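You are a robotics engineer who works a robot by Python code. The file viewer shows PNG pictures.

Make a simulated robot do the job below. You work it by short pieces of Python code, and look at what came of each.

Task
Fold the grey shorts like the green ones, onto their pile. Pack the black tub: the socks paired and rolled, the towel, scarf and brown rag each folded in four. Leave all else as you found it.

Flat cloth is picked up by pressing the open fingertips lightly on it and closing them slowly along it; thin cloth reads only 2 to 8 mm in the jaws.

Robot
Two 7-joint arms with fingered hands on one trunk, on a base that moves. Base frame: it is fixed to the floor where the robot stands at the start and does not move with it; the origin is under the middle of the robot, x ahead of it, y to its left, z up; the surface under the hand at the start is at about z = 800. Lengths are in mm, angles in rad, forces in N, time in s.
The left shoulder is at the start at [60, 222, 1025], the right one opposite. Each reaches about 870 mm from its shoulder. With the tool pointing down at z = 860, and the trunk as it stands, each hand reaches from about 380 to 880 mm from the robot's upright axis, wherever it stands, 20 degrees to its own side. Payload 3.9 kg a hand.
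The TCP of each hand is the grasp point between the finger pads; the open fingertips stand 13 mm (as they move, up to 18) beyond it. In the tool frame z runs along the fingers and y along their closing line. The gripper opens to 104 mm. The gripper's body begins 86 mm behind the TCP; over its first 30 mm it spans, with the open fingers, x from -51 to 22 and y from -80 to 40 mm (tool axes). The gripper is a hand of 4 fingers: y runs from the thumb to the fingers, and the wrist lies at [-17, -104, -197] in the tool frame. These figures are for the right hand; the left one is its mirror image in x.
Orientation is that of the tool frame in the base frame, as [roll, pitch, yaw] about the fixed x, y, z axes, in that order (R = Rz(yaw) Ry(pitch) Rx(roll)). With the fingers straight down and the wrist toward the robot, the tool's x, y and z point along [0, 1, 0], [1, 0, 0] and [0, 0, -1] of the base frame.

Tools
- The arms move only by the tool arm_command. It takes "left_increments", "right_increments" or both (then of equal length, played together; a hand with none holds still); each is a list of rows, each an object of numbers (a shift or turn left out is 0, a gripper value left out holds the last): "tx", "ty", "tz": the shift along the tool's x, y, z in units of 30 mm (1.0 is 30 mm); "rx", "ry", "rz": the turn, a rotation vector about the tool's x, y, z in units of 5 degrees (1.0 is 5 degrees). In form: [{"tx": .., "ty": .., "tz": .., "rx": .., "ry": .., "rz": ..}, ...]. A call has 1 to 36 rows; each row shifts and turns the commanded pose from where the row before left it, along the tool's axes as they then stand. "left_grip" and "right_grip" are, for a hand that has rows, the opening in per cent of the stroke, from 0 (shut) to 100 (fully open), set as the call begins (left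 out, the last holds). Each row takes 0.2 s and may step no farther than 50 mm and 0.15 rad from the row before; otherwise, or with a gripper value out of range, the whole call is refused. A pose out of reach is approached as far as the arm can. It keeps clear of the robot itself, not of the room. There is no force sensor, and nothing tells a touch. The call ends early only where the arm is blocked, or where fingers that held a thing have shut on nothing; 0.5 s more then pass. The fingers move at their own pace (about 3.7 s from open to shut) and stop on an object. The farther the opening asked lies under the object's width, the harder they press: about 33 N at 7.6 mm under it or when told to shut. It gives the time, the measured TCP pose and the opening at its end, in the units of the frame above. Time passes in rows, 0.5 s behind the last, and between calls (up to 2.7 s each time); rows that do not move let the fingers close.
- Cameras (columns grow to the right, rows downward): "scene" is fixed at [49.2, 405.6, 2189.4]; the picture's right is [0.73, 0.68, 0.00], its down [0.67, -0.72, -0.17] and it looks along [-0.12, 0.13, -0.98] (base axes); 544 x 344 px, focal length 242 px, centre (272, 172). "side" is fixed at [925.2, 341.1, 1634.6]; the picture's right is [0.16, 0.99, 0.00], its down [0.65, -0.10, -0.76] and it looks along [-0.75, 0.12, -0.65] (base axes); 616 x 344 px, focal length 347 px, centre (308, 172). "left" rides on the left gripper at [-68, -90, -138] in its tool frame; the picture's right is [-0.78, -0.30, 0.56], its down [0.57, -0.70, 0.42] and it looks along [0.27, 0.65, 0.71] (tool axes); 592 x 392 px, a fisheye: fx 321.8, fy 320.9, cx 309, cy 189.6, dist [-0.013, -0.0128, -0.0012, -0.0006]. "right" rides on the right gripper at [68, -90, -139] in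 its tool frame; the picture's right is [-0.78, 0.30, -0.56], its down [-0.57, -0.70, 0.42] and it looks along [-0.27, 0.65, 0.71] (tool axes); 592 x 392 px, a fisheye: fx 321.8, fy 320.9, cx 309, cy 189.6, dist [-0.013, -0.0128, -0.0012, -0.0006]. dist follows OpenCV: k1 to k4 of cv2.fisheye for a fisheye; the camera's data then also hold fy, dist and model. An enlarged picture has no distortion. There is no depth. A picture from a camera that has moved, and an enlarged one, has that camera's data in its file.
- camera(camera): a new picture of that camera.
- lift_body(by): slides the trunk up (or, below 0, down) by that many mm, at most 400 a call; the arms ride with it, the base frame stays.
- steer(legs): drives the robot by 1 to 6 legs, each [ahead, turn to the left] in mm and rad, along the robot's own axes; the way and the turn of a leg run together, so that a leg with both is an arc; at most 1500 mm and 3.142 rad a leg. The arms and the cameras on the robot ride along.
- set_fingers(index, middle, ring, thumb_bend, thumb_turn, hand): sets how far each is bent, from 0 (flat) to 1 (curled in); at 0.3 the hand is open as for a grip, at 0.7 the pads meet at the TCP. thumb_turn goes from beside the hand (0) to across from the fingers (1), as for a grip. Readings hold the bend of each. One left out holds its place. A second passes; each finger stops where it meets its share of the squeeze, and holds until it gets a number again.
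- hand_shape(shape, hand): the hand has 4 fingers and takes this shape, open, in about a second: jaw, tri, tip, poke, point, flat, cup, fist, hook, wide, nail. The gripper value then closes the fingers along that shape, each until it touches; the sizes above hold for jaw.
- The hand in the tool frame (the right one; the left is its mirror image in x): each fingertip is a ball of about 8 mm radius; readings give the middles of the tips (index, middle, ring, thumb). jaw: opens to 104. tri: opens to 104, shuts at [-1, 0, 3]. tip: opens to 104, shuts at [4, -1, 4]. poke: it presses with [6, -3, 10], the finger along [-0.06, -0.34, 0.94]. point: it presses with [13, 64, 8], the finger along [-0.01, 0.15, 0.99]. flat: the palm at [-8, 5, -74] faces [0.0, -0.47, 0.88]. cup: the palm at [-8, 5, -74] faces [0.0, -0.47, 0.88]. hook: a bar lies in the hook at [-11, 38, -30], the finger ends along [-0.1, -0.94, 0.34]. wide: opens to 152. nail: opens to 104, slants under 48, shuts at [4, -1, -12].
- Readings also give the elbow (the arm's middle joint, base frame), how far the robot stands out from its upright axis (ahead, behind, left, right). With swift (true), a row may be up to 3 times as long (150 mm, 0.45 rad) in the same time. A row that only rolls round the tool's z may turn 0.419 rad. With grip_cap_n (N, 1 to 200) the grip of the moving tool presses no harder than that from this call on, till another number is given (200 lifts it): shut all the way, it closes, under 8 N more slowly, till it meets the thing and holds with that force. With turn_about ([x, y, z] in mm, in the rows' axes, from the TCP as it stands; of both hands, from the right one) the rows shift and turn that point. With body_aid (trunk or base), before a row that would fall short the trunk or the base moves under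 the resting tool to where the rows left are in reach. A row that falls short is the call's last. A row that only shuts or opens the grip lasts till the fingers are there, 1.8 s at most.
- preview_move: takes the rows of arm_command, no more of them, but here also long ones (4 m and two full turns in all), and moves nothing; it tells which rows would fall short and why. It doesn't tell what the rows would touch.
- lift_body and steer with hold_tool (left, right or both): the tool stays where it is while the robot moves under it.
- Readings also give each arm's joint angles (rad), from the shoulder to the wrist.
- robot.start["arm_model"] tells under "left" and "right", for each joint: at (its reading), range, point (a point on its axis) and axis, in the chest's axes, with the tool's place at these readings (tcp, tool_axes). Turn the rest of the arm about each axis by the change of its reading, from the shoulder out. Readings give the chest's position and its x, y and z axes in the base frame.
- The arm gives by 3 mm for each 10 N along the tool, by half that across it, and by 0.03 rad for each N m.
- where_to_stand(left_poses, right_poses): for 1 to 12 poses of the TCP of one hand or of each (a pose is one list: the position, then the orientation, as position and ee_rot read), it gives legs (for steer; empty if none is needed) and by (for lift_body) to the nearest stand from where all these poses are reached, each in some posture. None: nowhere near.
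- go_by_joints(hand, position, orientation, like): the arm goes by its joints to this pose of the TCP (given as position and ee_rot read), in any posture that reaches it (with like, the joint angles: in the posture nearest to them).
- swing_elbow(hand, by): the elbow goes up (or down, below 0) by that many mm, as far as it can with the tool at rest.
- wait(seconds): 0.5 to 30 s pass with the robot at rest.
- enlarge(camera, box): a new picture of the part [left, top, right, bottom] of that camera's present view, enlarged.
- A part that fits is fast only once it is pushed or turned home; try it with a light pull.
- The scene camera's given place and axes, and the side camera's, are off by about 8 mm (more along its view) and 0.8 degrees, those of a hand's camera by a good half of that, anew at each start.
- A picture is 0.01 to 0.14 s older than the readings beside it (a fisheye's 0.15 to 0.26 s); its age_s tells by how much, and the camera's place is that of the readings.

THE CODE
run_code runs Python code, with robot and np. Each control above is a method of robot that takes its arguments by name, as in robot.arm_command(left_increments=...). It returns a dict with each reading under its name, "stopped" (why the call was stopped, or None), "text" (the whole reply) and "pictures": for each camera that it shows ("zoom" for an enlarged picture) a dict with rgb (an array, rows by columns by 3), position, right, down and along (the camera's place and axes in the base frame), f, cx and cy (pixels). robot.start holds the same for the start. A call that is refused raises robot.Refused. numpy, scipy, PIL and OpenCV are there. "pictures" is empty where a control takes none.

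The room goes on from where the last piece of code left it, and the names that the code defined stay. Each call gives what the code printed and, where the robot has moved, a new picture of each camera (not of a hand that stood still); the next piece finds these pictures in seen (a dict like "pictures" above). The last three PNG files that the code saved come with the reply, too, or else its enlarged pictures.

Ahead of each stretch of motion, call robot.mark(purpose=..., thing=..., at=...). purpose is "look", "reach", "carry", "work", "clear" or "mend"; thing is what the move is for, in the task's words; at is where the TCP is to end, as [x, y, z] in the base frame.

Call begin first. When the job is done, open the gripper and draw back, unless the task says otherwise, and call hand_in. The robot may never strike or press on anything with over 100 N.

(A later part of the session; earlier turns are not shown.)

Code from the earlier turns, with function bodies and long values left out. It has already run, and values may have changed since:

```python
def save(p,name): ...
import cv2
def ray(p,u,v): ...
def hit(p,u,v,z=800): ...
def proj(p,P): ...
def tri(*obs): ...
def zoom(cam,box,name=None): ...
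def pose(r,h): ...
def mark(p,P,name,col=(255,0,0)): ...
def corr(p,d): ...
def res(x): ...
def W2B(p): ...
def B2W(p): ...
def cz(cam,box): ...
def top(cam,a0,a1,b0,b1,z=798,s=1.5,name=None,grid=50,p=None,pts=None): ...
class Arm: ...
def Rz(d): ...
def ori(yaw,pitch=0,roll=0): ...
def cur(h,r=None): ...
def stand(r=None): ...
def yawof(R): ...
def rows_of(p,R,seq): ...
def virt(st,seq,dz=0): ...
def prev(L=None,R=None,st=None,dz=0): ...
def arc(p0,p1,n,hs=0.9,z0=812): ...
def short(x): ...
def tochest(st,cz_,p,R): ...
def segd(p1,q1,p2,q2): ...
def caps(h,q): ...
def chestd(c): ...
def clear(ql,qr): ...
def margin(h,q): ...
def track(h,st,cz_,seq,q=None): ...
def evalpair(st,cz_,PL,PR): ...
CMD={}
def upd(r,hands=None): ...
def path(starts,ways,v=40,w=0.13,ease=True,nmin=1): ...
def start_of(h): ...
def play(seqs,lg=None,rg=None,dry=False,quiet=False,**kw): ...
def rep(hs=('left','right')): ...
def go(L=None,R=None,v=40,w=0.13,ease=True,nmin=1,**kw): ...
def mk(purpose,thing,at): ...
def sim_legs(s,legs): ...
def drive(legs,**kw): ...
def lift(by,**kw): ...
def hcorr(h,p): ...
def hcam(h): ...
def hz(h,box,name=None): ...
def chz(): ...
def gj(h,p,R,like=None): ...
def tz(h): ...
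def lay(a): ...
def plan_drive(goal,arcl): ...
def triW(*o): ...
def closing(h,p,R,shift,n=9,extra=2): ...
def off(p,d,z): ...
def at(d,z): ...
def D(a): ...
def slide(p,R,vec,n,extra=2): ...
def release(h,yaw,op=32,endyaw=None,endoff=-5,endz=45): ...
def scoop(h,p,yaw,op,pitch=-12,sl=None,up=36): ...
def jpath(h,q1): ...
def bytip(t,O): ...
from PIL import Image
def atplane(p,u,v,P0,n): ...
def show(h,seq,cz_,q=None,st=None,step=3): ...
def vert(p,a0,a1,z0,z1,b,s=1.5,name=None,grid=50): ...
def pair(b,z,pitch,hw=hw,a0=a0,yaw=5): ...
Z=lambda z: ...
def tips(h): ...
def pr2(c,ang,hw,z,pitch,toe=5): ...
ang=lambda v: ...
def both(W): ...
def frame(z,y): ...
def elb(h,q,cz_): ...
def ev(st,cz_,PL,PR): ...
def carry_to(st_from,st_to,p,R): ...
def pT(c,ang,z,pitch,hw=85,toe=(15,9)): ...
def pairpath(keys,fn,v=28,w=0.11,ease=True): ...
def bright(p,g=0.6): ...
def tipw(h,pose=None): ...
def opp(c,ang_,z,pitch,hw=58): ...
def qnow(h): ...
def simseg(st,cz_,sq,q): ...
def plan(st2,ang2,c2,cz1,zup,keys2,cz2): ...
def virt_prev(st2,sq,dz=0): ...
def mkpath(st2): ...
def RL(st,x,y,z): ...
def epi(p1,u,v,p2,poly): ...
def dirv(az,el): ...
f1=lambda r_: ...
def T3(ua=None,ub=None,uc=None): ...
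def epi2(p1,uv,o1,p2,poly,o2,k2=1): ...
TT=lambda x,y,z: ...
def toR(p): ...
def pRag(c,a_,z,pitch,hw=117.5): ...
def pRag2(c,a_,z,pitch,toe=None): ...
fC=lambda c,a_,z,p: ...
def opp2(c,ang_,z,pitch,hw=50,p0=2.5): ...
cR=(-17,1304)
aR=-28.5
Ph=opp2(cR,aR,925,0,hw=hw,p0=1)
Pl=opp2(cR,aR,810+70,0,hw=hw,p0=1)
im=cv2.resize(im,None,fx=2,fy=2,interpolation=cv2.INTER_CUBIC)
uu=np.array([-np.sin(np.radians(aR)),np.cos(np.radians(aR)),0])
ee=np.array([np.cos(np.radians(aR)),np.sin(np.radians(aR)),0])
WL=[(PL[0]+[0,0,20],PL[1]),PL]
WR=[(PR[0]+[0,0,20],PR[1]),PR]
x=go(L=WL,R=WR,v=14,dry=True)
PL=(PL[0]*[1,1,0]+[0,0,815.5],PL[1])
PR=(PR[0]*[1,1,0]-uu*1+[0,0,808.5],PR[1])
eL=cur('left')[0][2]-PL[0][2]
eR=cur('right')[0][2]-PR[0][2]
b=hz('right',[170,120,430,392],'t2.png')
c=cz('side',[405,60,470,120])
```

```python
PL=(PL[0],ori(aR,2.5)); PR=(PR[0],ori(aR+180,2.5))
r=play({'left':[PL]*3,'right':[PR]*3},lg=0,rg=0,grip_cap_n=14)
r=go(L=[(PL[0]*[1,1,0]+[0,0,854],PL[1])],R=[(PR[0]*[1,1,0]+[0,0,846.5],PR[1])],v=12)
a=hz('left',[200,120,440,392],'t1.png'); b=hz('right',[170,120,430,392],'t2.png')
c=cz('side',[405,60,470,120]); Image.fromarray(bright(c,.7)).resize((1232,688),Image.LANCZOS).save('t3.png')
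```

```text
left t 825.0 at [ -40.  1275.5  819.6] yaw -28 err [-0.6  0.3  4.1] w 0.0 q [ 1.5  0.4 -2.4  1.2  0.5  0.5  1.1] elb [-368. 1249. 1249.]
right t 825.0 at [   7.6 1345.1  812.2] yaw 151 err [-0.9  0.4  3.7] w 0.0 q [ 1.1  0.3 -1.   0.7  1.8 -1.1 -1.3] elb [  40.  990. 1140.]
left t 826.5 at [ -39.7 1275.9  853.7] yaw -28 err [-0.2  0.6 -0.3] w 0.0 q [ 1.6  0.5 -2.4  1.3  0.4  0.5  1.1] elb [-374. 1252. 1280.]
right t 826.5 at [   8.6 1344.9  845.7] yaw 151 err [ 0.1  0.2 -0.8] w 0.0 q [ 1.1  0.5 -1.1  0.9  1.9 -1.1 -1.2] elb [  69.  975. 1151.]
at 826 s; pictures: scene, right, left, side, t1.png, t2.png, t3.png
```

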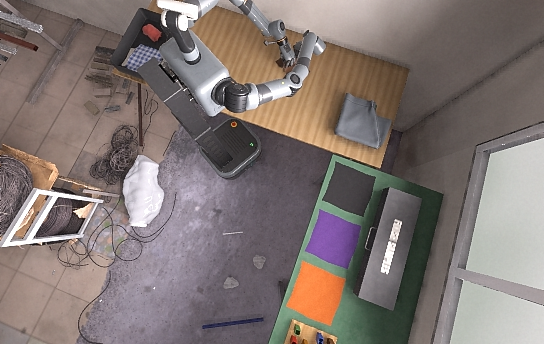

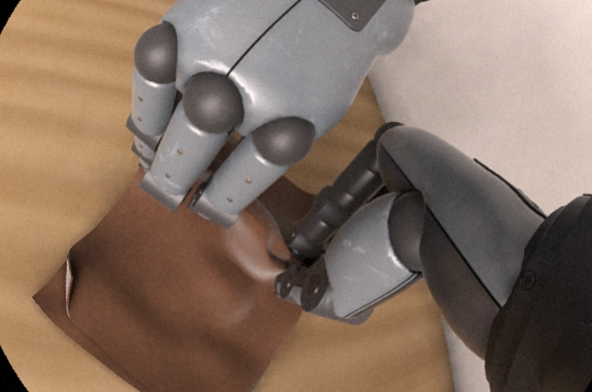

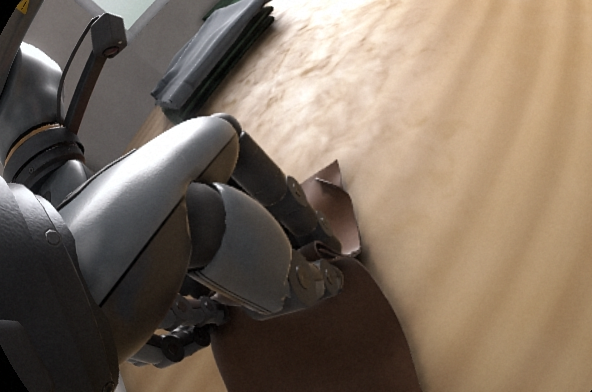

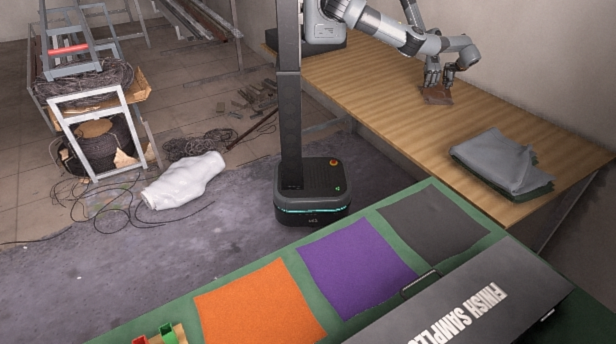

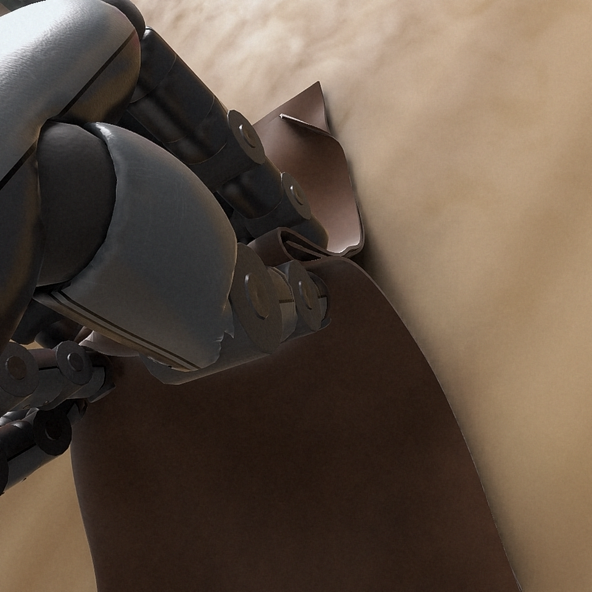

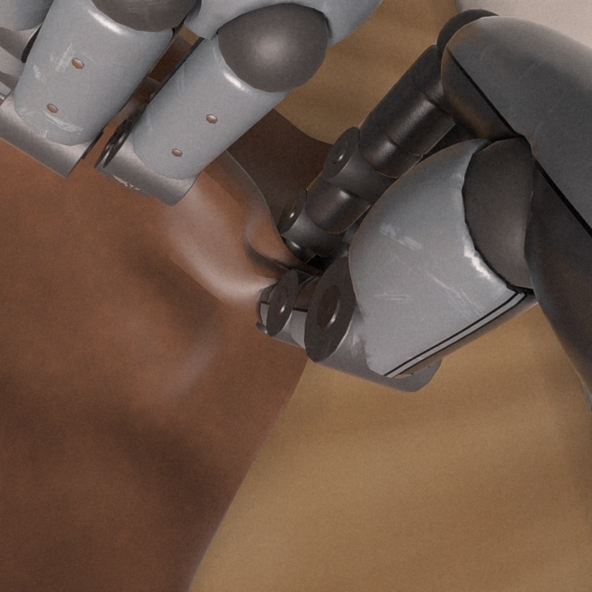

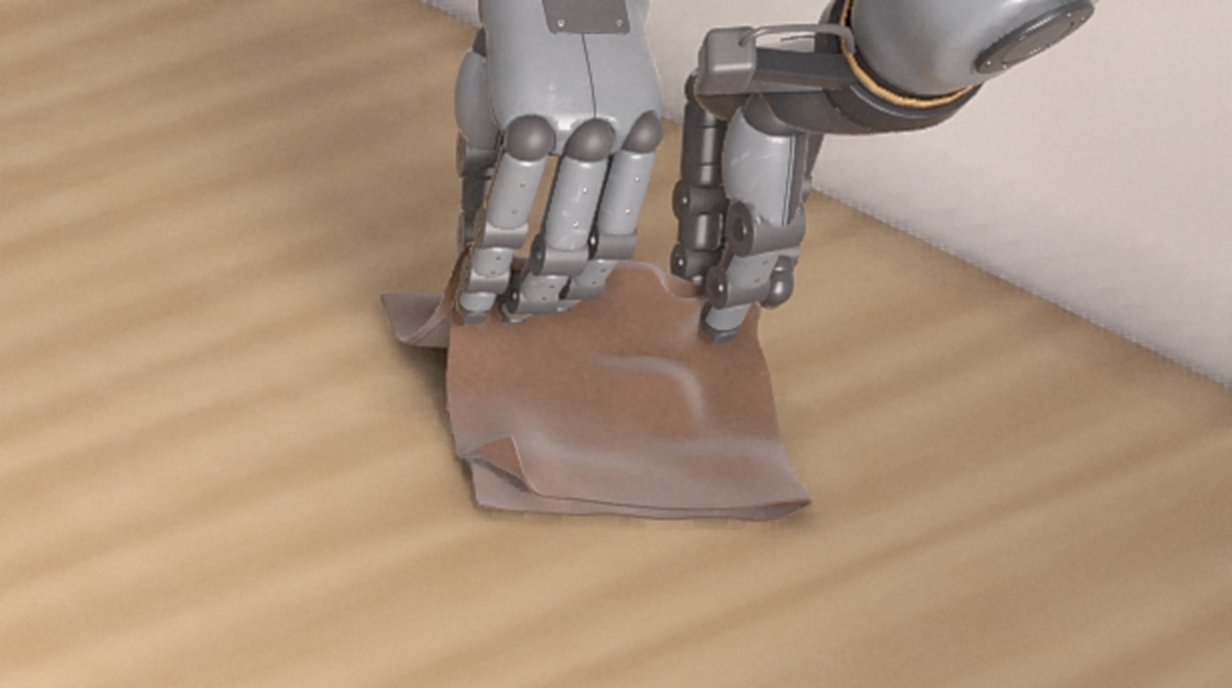

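```python
cL,cRr=CMD['left'][0],CMD['right'][0]; cm=(cL+cRr)/2
offL=Rz(-aR)@(cL-cm); offR=Rz(-aR)@(cRr-cm); print(cm,offL,offR)
def opp3(c,a_,z,pitch):
    C_=np.array([c[0],c[1],z*1.]); return (C_+Rz(a_)@(offL+[0,-1,0]),ori(a_,2.5+pitch)),(C_+Rz(a_)@(offR+[0,1,0]),ori(a_+180,2.5-pitch))
mk('work','brown rag',(cm[0],cm[1],1040))
s=pairpath([(cm[0],cm[1],aR,cm[2],0),(cm[0]-5,cm[1]-10,aR,965,0)],opp3,v=20)
x=play(s,dry=True)
if x.get('every row is in reach') is not None:
    r=play(s); lift(75); rep()
c=cz('side',[405,15,470,85]); Image.fromarray(bright(c,.7)).resize((1232,688),Image.LANCZOS).save('t3.png')
```

```text
[ -15.5 1310.   850.2] [ -4.5 -42.    3.8] [ 4.5 42.  -3.8]
7 rows: every row is in reach
left t 828.4 at [ -45.1 1264.8  968.3] yaw -28 err [-0.1  0.4 -0.5] w 0.0 q [ 1.9  0.6 -2.4  1.6  0.4  0.5  1.2] elb [-398. 1243. 1374.]
right t 828.4 at [   4.6 1335.   960. ] yaw 151 err [ 0.6 -0.6 -1.3] w 0.0 q [ 1.1  0.7 -1.1  1.3  1.9 -1.1 -1. ] elb [ 117.  946. 1196.]
chest [-618.5, 613.6, 1330.3] None
left t 830.1 at [ -44.5 1264.9 1042.4] yaw -28 err None w 0.0 q [ 1.9  0.6 -2.4  1.6  0.4  0.5  1.2] elb [-396. 1243. 1451.]
right t 830.1 at [   4.8 1335.8 1034. ] yaw 151 err None w 0.0 q [ 1.2  0.7 -1.1  1.3  1.9 -1.1 -1. ] elb [ 117.  947. 1274.]
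at 831 s; pictures: scene, right, left, side, t3.png
```

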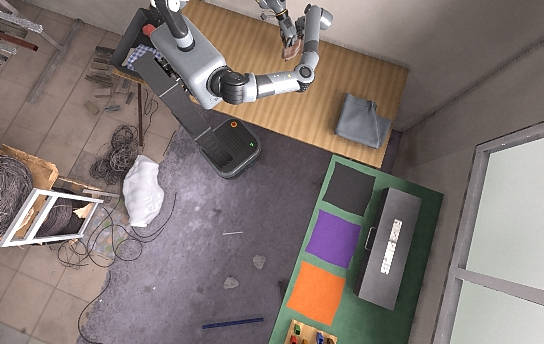

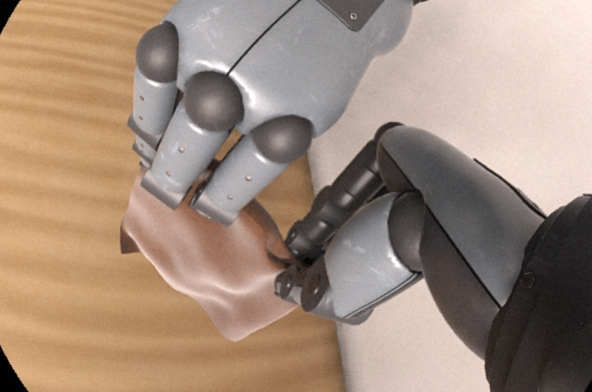

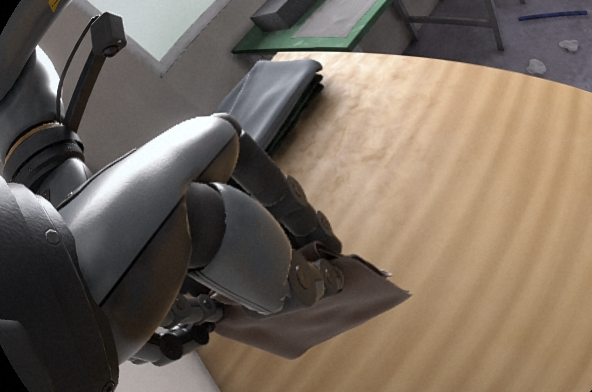

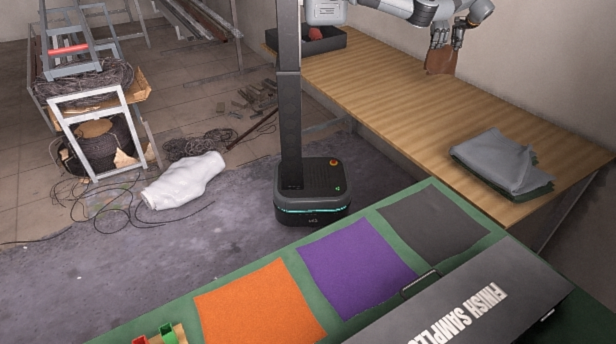

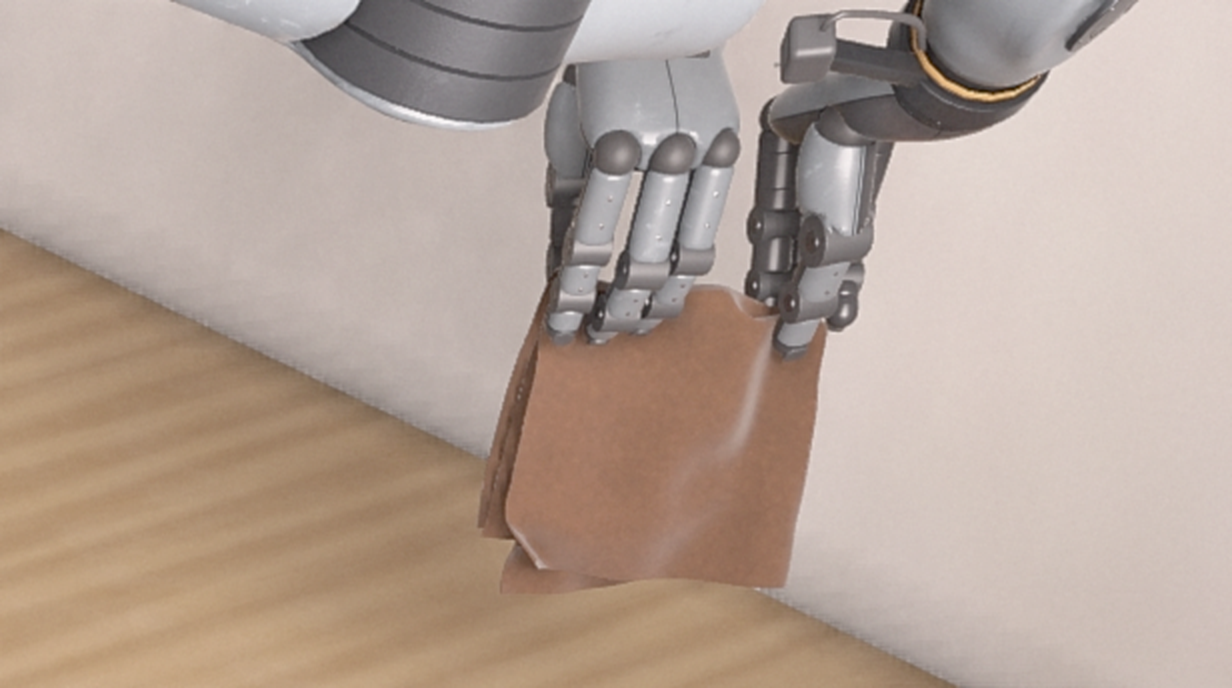

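```python
a=hcam('left'); b=hcam('right')
cm=(cur('left')[0]+cur('right')[0])/2
def rel(X): return (Rz(-aR)@(X-cm)).round()
for nm,o in [('+e far',((c,787/2,586/2),(b,235,340))),('+e near',((c,501/2,593/2),(b,120,252))),('-e near',((c,478/2,528/2),(a,411,295)))]:
    X,e=triW(*o); print(nm,rel(X),e)
print('-e far',rel(B2W(hit(a,293,359,cm[2]-120))))
def tubpath(st2,c2=(-975,1000)):
    p,_=carry_to(st2,stand(),[cm[0],cm[1],0],np.eye(3)); a2=aR+st2[2]-stand()[2]
    K1=[(p[0],p[1],a2,cm[2],0),(-905,1060,12,1025,0),(c2[0],c2[1],0,975,0)]
    K2=[(c2[0],c2[1],0,975,0),(c2[0]+3,c2[1],0,950,0),(c2[0]+55,c2[1],0,938,-4),(c2[0]+105,c2[1],0,900,-10),(c2[0]+135,c2[1],0,860,-18)]
    return pairpath(K1,opp3,v=28),pairpath(K2,opp3,v=16)
for lg_ in ([(-220,0),(115,np.radians(70))],[(-250,0),(135,np.radians(66))]):
    st2=sim_legs(stand(),lg_); s1,s2=tubpath(st2); print(st2.round())
    x=virt_prev(st2,{h:s1[h]+s2[h] for h in s1})
```

```text
+e far [  40.   62. -121.] [1.2, 1.2]
+e near [  21.  -62. -132.] [3.8, 3.8]
-e near [ -20.  -63. -116.] [4.6, 4.6]
-e far [ -20.   73. -120.]
[-461.  718.  131.]
26 rows: every row is in reach
[-474.  712.  127.]
27 rows: every row is in reach
at 831 s; pictures: scene, side
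```

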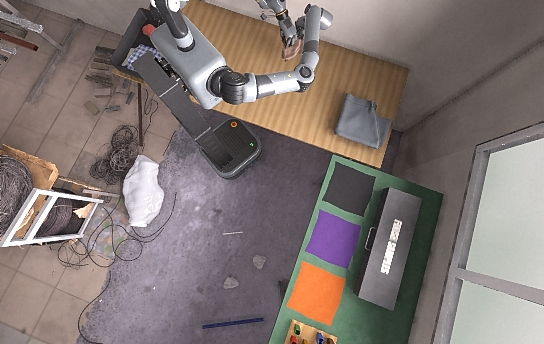

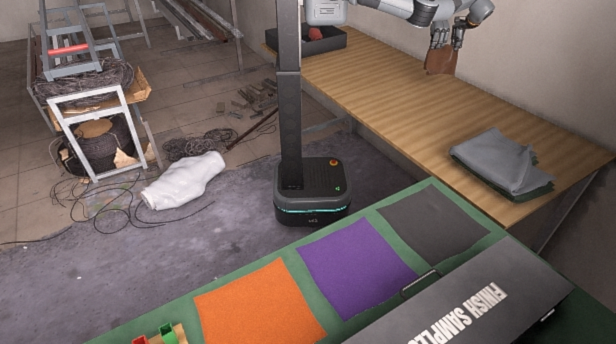

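```python
st2=sim_legs(stand(),[(-240,0),(135,np.radians(69))]); s1,s2=tubpath(st2,(-995,1000)); print(st2.round())
x=virt_prev(st2,{h:s1[h]+s2[h] for h in s1})
if x.get('every row is in reach') is not None:
    mk('carry','brown rag',(-995,1000,975))
    drive([(-240,0),(135,np.radians(69))]); rep()
    a=hcam('left'); b=hcam('right')
    top('left',-1100,-680,840,1340,z=828,s=1.5,p=a,name='t1.png'); top('right',-1100,-680,840,1340,z=828,s=1.5,p=b,name='t2.png')
```

```text
[-472.  720.  130.]
27 rows: every row is in reach
stand [-470.   716.3  129.9] None
left t 836.0 at [-793.4 1160.5 1043.6] yaw 41 err None w 0.0 q [ 1.9  0.6 -2.4  1.6  0.4  0.5  1.2] elb [-901.  826. 1451.]
right t 836.0 at [-841.4 1232.2 1035.3] yaw -140 err None w 0.0 q [ 1.2  0.7 -1.1  1.3  1.9 -1.1 -1. ] elb [-440. 1196. 1274.]
at 837 s; pictures: scene, right, left, side, t1.png, t2.png
```

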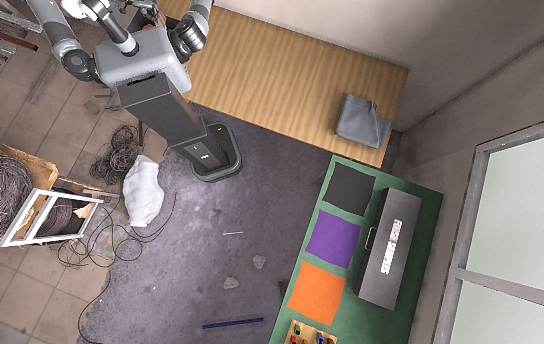

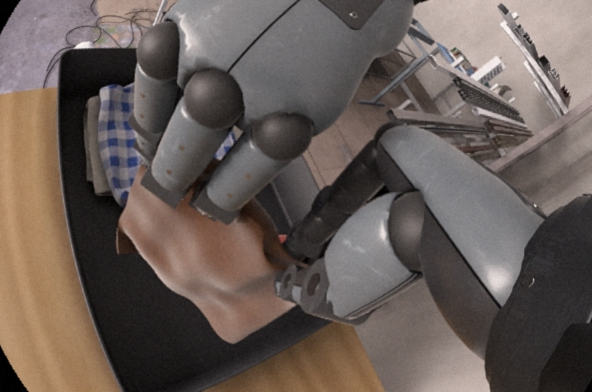

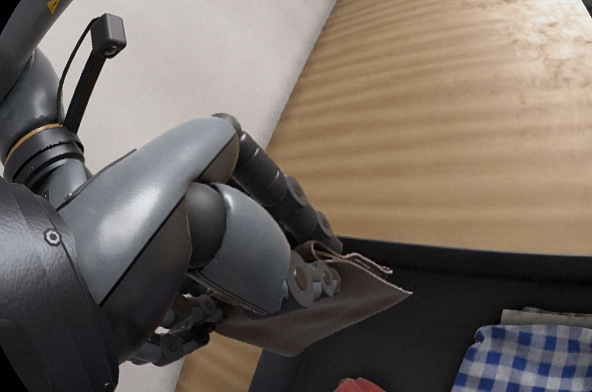

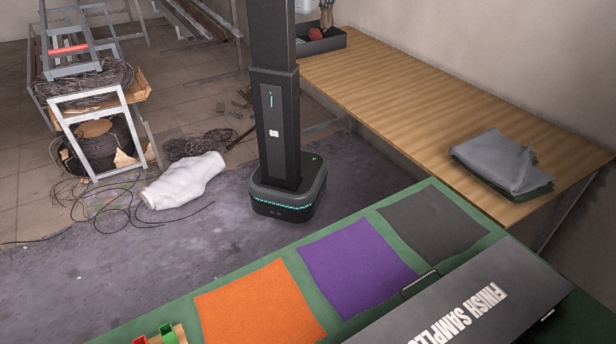

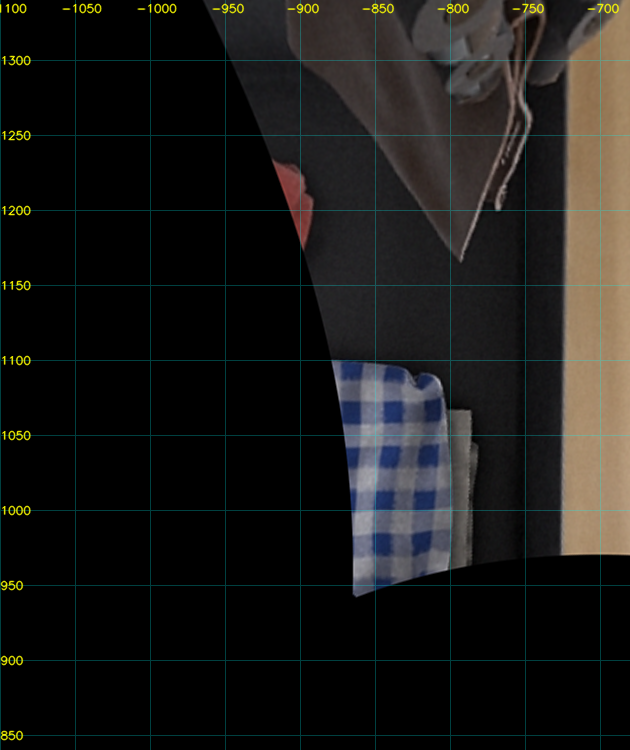

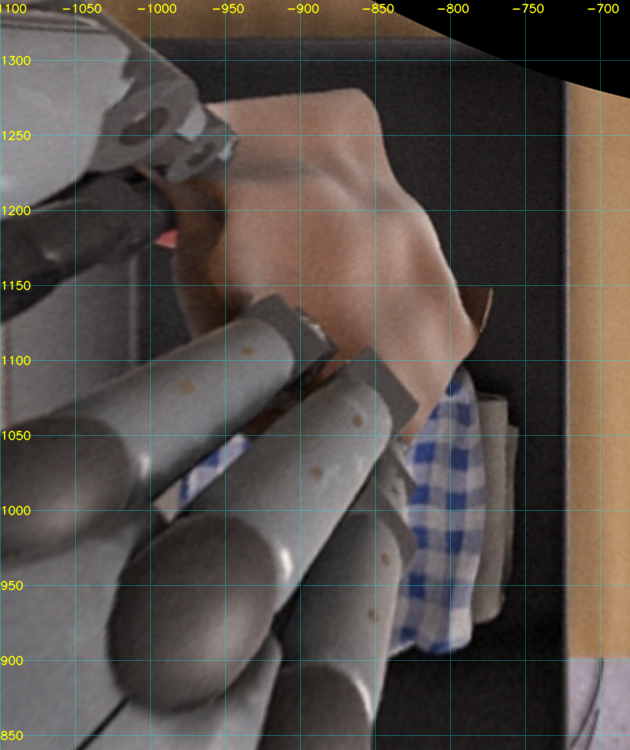

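```python
cm=(cur('left')[0]+cur('right')[0])/2; aNow=yawof(cur('left')[1])
K1=[(cm[0],cm[1],aNow,cm[2],0),(-915,1060,12,1025,0),(-990,998,0,978,0)]
s1=pairpath(K1,opp3,v=26)
K2=[(-990,998,0,978,0),(-987,998,0,950,0),(-935,998,0,940,-4),(-885,998,0,902,-10),(-848,998,0,860,-18)]
s2=pairpath(K2,opp3,v=16)
x=play({h:s1[h]+s2[h] for h in s1},dry=True)
if x.get('every row is in reach') is not None: r=play(s1)
a=hz('left',[200,170,480,392],'t1.png'); b=hz('right',[60,130,360,392],'t2.png')
```

```text
27 rows: every row is in reach
left t 839.6 at [-995.   954.4  981.2] yaw 0 err [-0.5 -0.6 -0.5] w 0.0 q [ 1.5  1.  -2.2  1.1 -0.4  1.3  0.7] elb [-978.  709. 1359.]
right t 839.6 at [-985.9 1040.1  973.7] yaw -180 err [-0.4 -0.9 -0.5] w 0.0 q [ 1.1  0.3 -1.4  1.3  0.8 -0.8  0.6] elb [-533. 1124. 1223.]
at 840 s; pictures: scene, right, left, side, t1.png, t2.png
```

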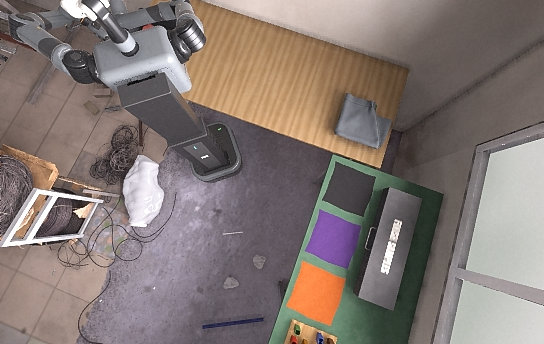

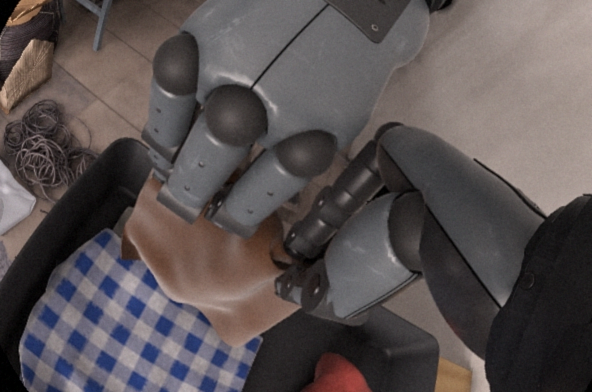

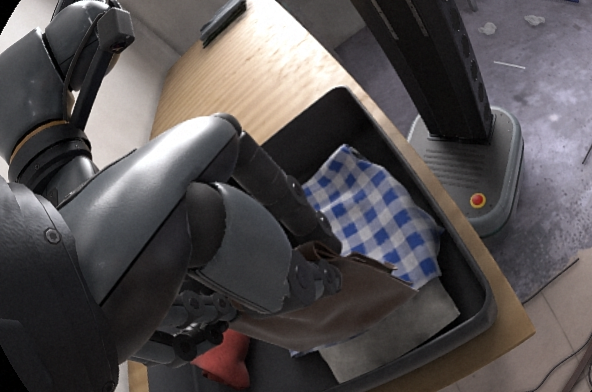

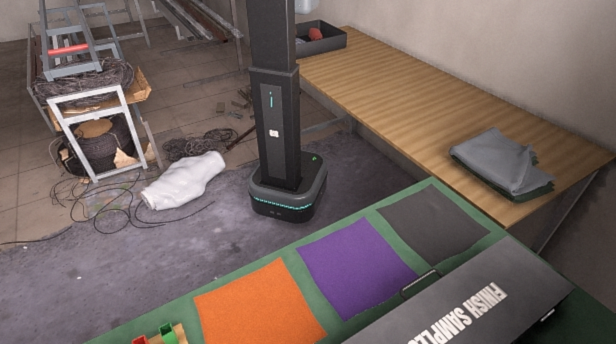

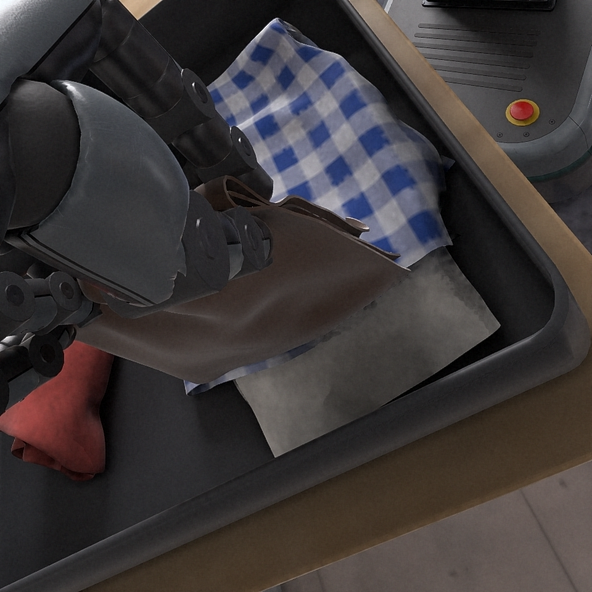

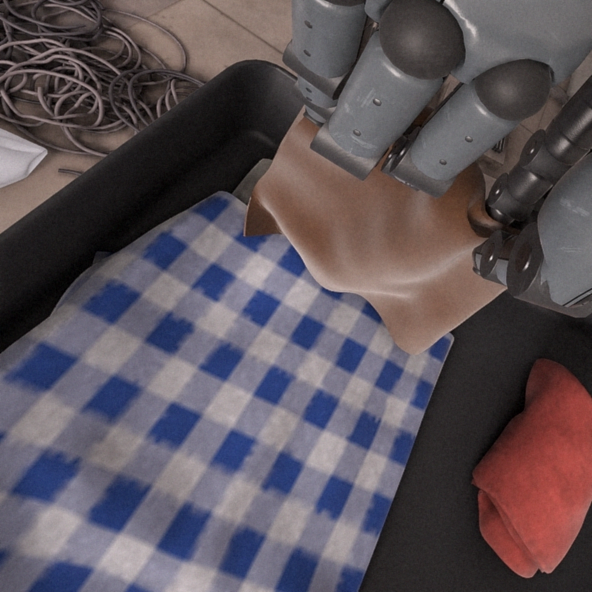

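```python
def opp4(c,a_,z,pitch):
    L,R=opp3(c,a_,z,pitch); k=np.clip((978-z)/25,0,1)*4.5
    return (L[0]-[0,k,0],L[1]),(R[0]+[0,k,0],R[1])
K2=[(-990,998,0,978,0),(-984,998,0,953,0),(-930,998,0,942,-5),(-880,998,0,903,-12),(-845,998,0,860,-20)]
s2=pairpath(K2,opp4,v=15)
mk('carry','brown rag',(-845,998,860))
x=play(s2,dry=True)
if x.get('every row is in reach') is not None: r=play(s2)
a=hz('left',[260,170,592,392]); b=hz('right',[60,130,360,392])
Image.fromarray(bright(a,.7)).save('t1.png'); Image.fromarray(bright(b,.7)).save('t2.png')
```

```text
15 rows: every row is in reach
left t 843.7 at [-849.2  951.   863.4] yaw 0 err [ 0.3  0.5 -0.4] w 0.0 q [ 1.5  0.8 -2.3  1.6 -0.8  0.6  1.3] elb [-963.  757. 1344.]
right t 843.7 at [-840.  1044.7  855.4] yaw -180 err [ 0.5 -0.8 -0.9] w 0.0 q [ 0.4  0.5 -1.2  1.6 -0.2 -0.3  0.9] elb [-336. 1084. 1093.]
at 844 s; pictures: scene, right, left, side, t1.png, t2.png
```

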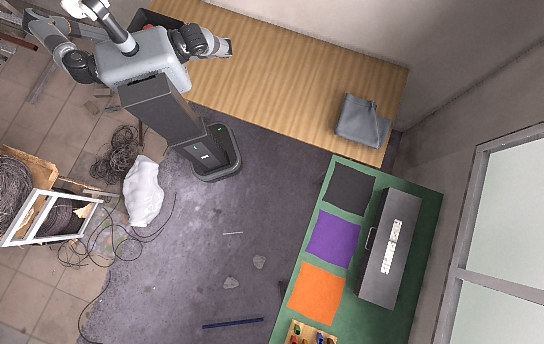

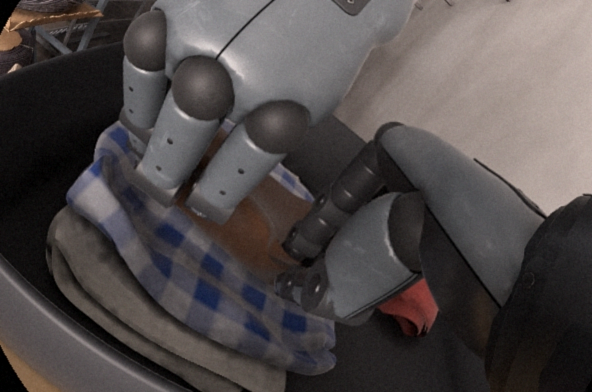

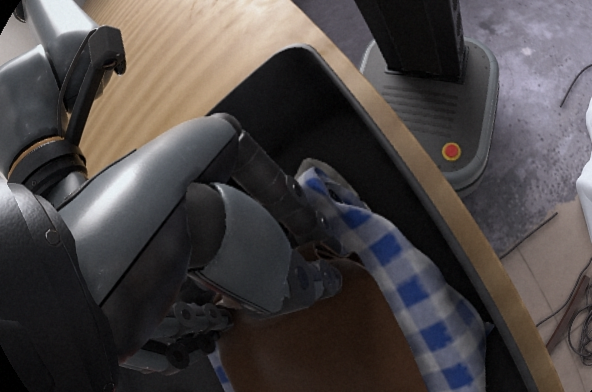

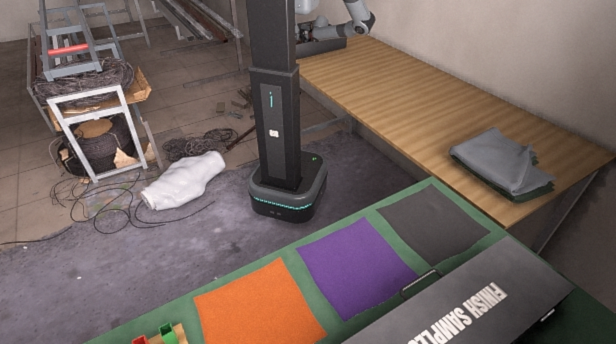

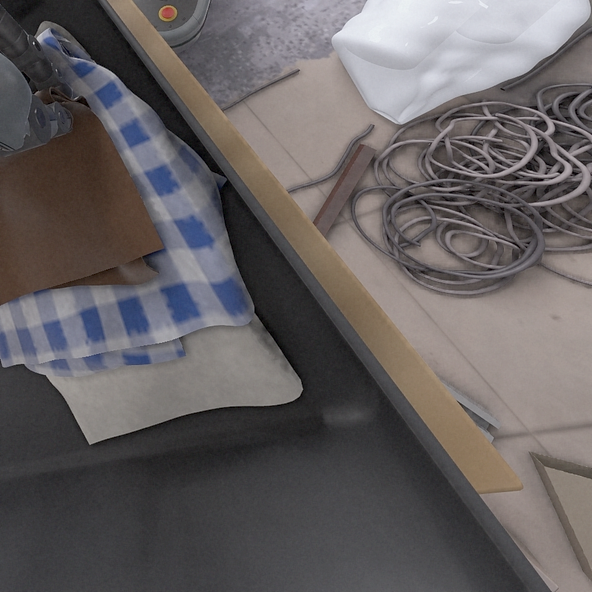

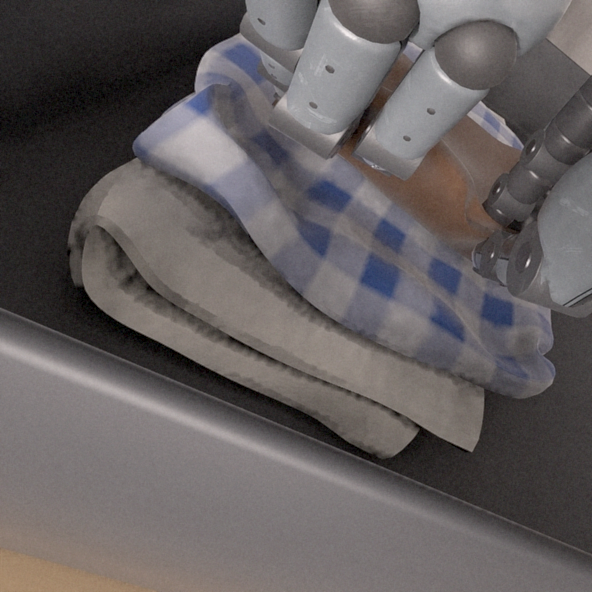

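```python
mk('clear','brown rag',(-815,998,1000))
r=play({h:[CMD[h]]*5 for h in('left','right')},lg=26,rg=26)
def opp5(c,a_,z,pitch):
    L,R=opp4(c,a_,860,pitch); k=np.clip((z-885)/115,0,1)*22; dz=z-860
    return (L[0]+[0,-k,dz],L[1]),(R[0]+[0,k,dz],R[1])
s3=pairpath([(-845,998,0,860,-20),(-828,998,0,876,-18),(-822,998,0,915,-10),(-822,1000,0,1000,0)],opp5,v=18)
x=play(s3,dry=True)
if x.get('every row is in reach') is not None: r=play(s3)
a=hz('left',[300,170,592,392]); b=hz('right',[40,130,360,392])
Image.fromarray(bright(a,.7)).save('t1.png'); Image.fromarray(bright(b,.7)).save('t2.png')
```

```text
left t 845.6 at [-850.1  950.6  863.8] yaw 0 err [-0.6  0.1  0. ] w 27.3 q [ 1.5  0.8 -2.3  1.6 -0.8  0.6  1.3] elb [-964.  756. 1345.]
right t 845.6 at [-840.7 1045.7  855.6] yaw -180 err [-0.2  0.2 -0.7] w 26.9 q [ 0.4  0.5 -1.2  1.6 -0.2 -0.3  0.9] elb [-336. 1084. 1093.]
10 rows: every row is in reach
left t 848.1 at [-827.2  930.2 1003.4] yaw -0 err [-0.7 -0.3 -0.4] w 27.3 q [ 1.5  1.2 -2.1  1.8 -0.6  1.   1.1] elb [-982.  666. 1389.]
right t 848.1 at [-817.9 1069.5  996.4] yaw 180 err [-0.4  0.   0.1] w 27.3 q [ 1.   0.8 -1.4  2.1  0.6 -0.8  0.8] elb [-375. 1196. 1238.]
at 848 s; pictures: scene, right, left, side, t1.png, t2.png
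```

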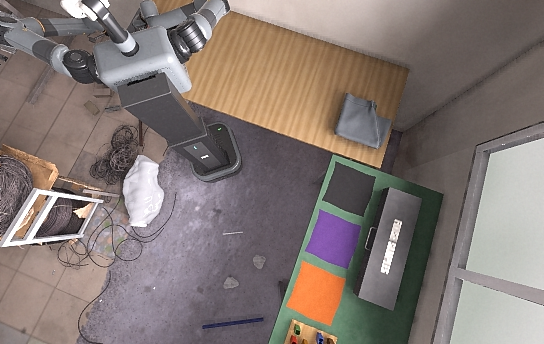

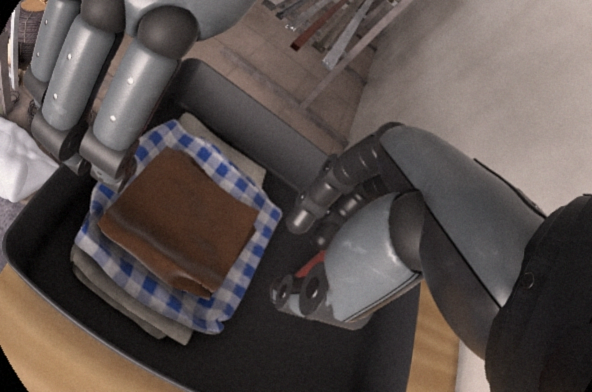

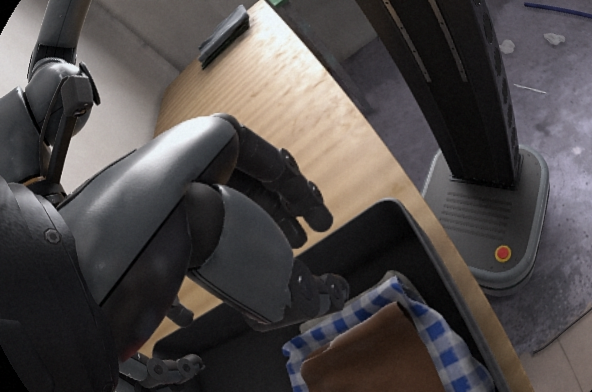

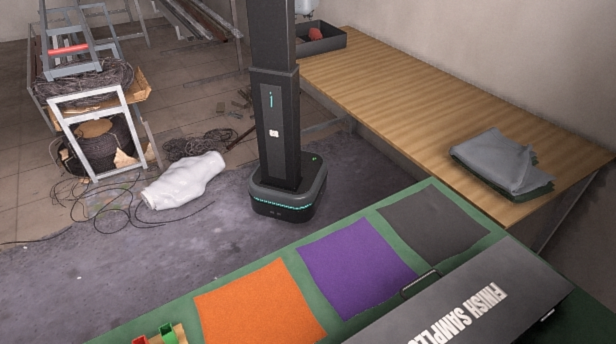

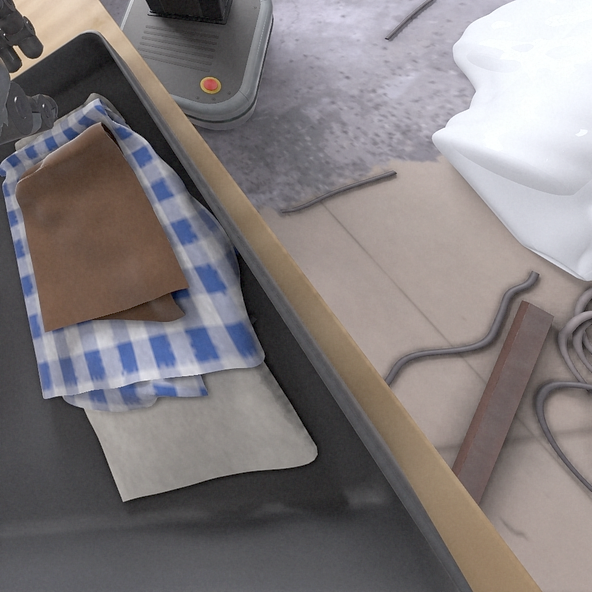

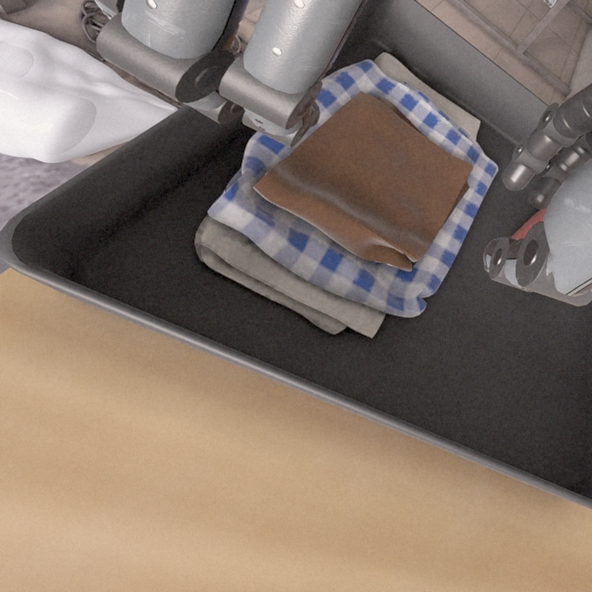

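```python
c=cz('side',[440,118,565,210]); Image.fromarray(bright(c,.7)).resize((1232,688),Image.LANCZOS).save('t1.png')
top('scene',300,740,880,1300,z=835,s=2,name='t2.png');
b=hcam('right'); top('right',-1080,-700,860,1320,z=835,s=1.8,p=b,name='t3.png');
```

```text
at 848 s; pictures: t1.png, t2.png, t3.png
```

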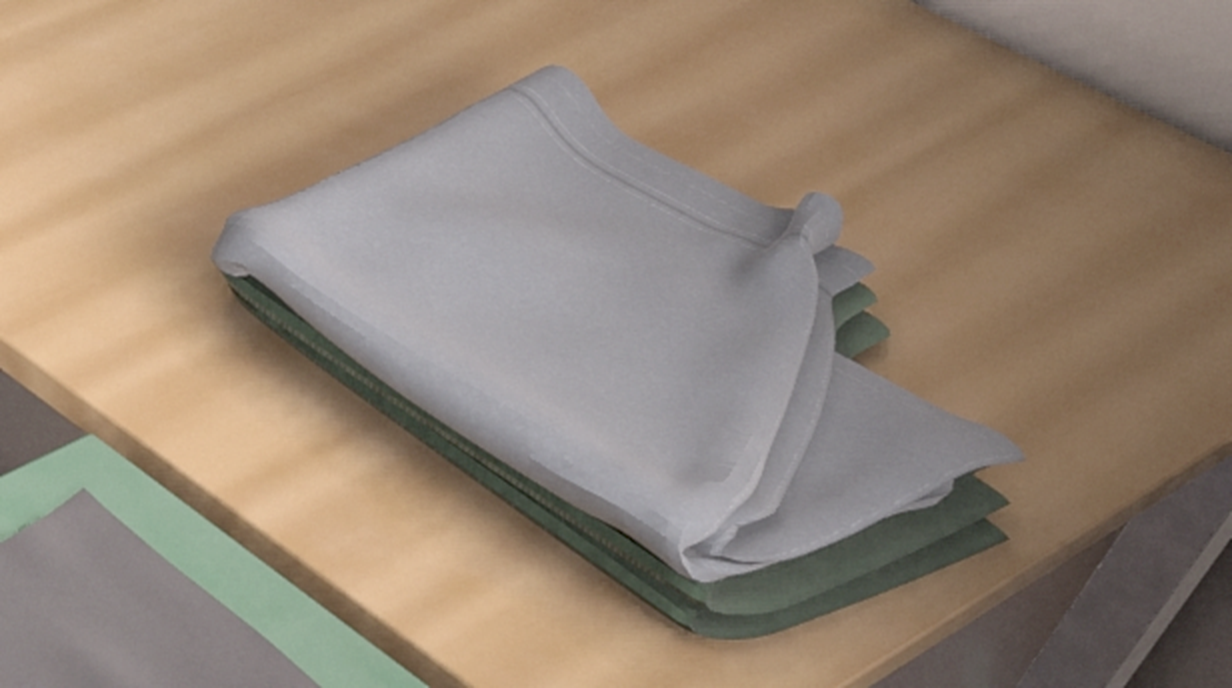

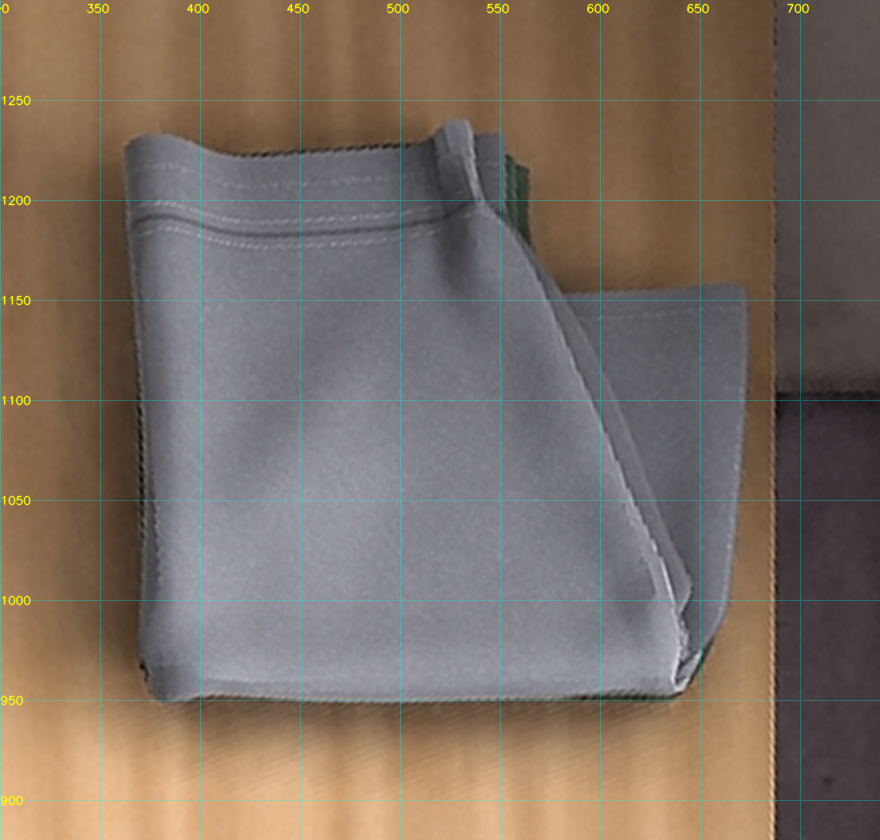

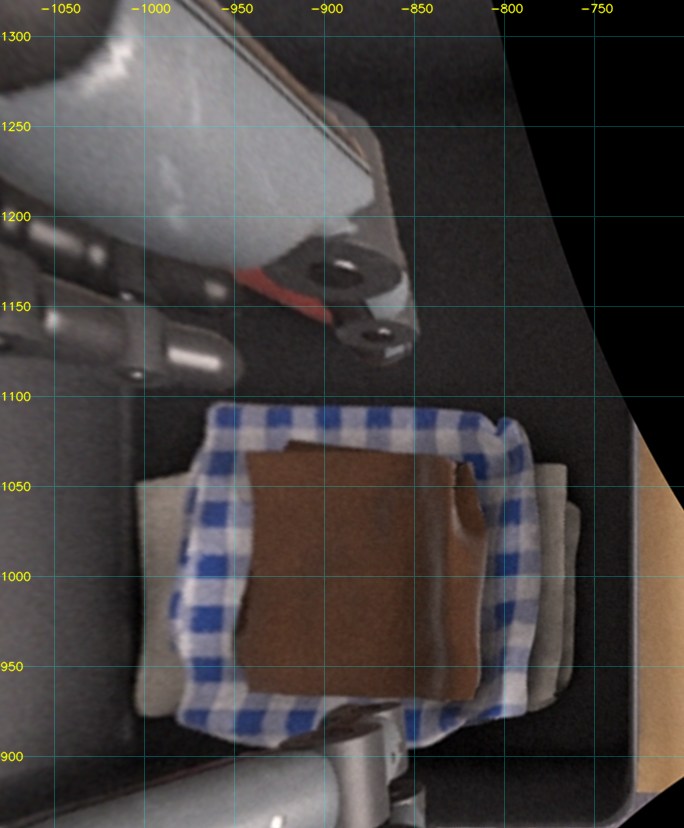

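```python
st2=sim_legs(stand(),[(-280,0)]); pe=carry_to(st2,stand(),[-822,1000,1040],np.eye(3))[0]
mk('clear','black tub',pe)
L,R=CMD['left'],CMD['right']
WL=[(L[0]+[0,-15,40],L[1])]; WR=[(R[0]+[0,25,40],R[1])]
x=go(L=WL,R=WR,v=14,dry=True)
if x.get('every row is in reach') is not None: r=go(L=WL,R=WR,v=14,lg=100,rg=100)
drive([(-280,0)]); rep()
c=cz('side',[255,10,355,66]); Image.fromarray(bright(c,.7)).resize((1232,688),Image.LANCZOS).save('t1.png')
b=hcam('right'); Image.fromarray(bright(b,.7)).resize((1184,784),Image.LANCZOS).save('t2.png')
```

```text
5 rows: every row is in reach
left t 849.6 at [-827.6  915.1 1043.6] yaw -0 err [-1.1 -0.4 -0.2] w 101.0 q [ 1.6  1.3 -2.1  1.9 -0.6  1.   1.2] elb [-979.  637. 1410.]
right t 849.6 at [-817.7 1094.2 1036.7] yaw 180 err [-0.2 -0.3  0.4] w 95.9 q [ 1.   0.9 -1.3  2.1  0.8 -0.8  0.7] elb [-368. 1206. 1267.]
stand [-283.4  495.3  130.4] None
left t 851.6 at [-640.6  690.  1044.9] yaw 0 err None w 100.6 q [ 1.6  1.3 -2.1  1.9 -0.6  1.   1.2] elb [-793.  414. 1410.]
right t 851.6 at [-632.   869.2 1038.1] yaw -180 err None w 95.9 q [ 1.   0.9 -1.3  2.1  0.8 -0.8  0.7] elb [-185.  985. 1266.]
at 853 s; pictures: scene, right, left, side, t1.png, t2.png
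```

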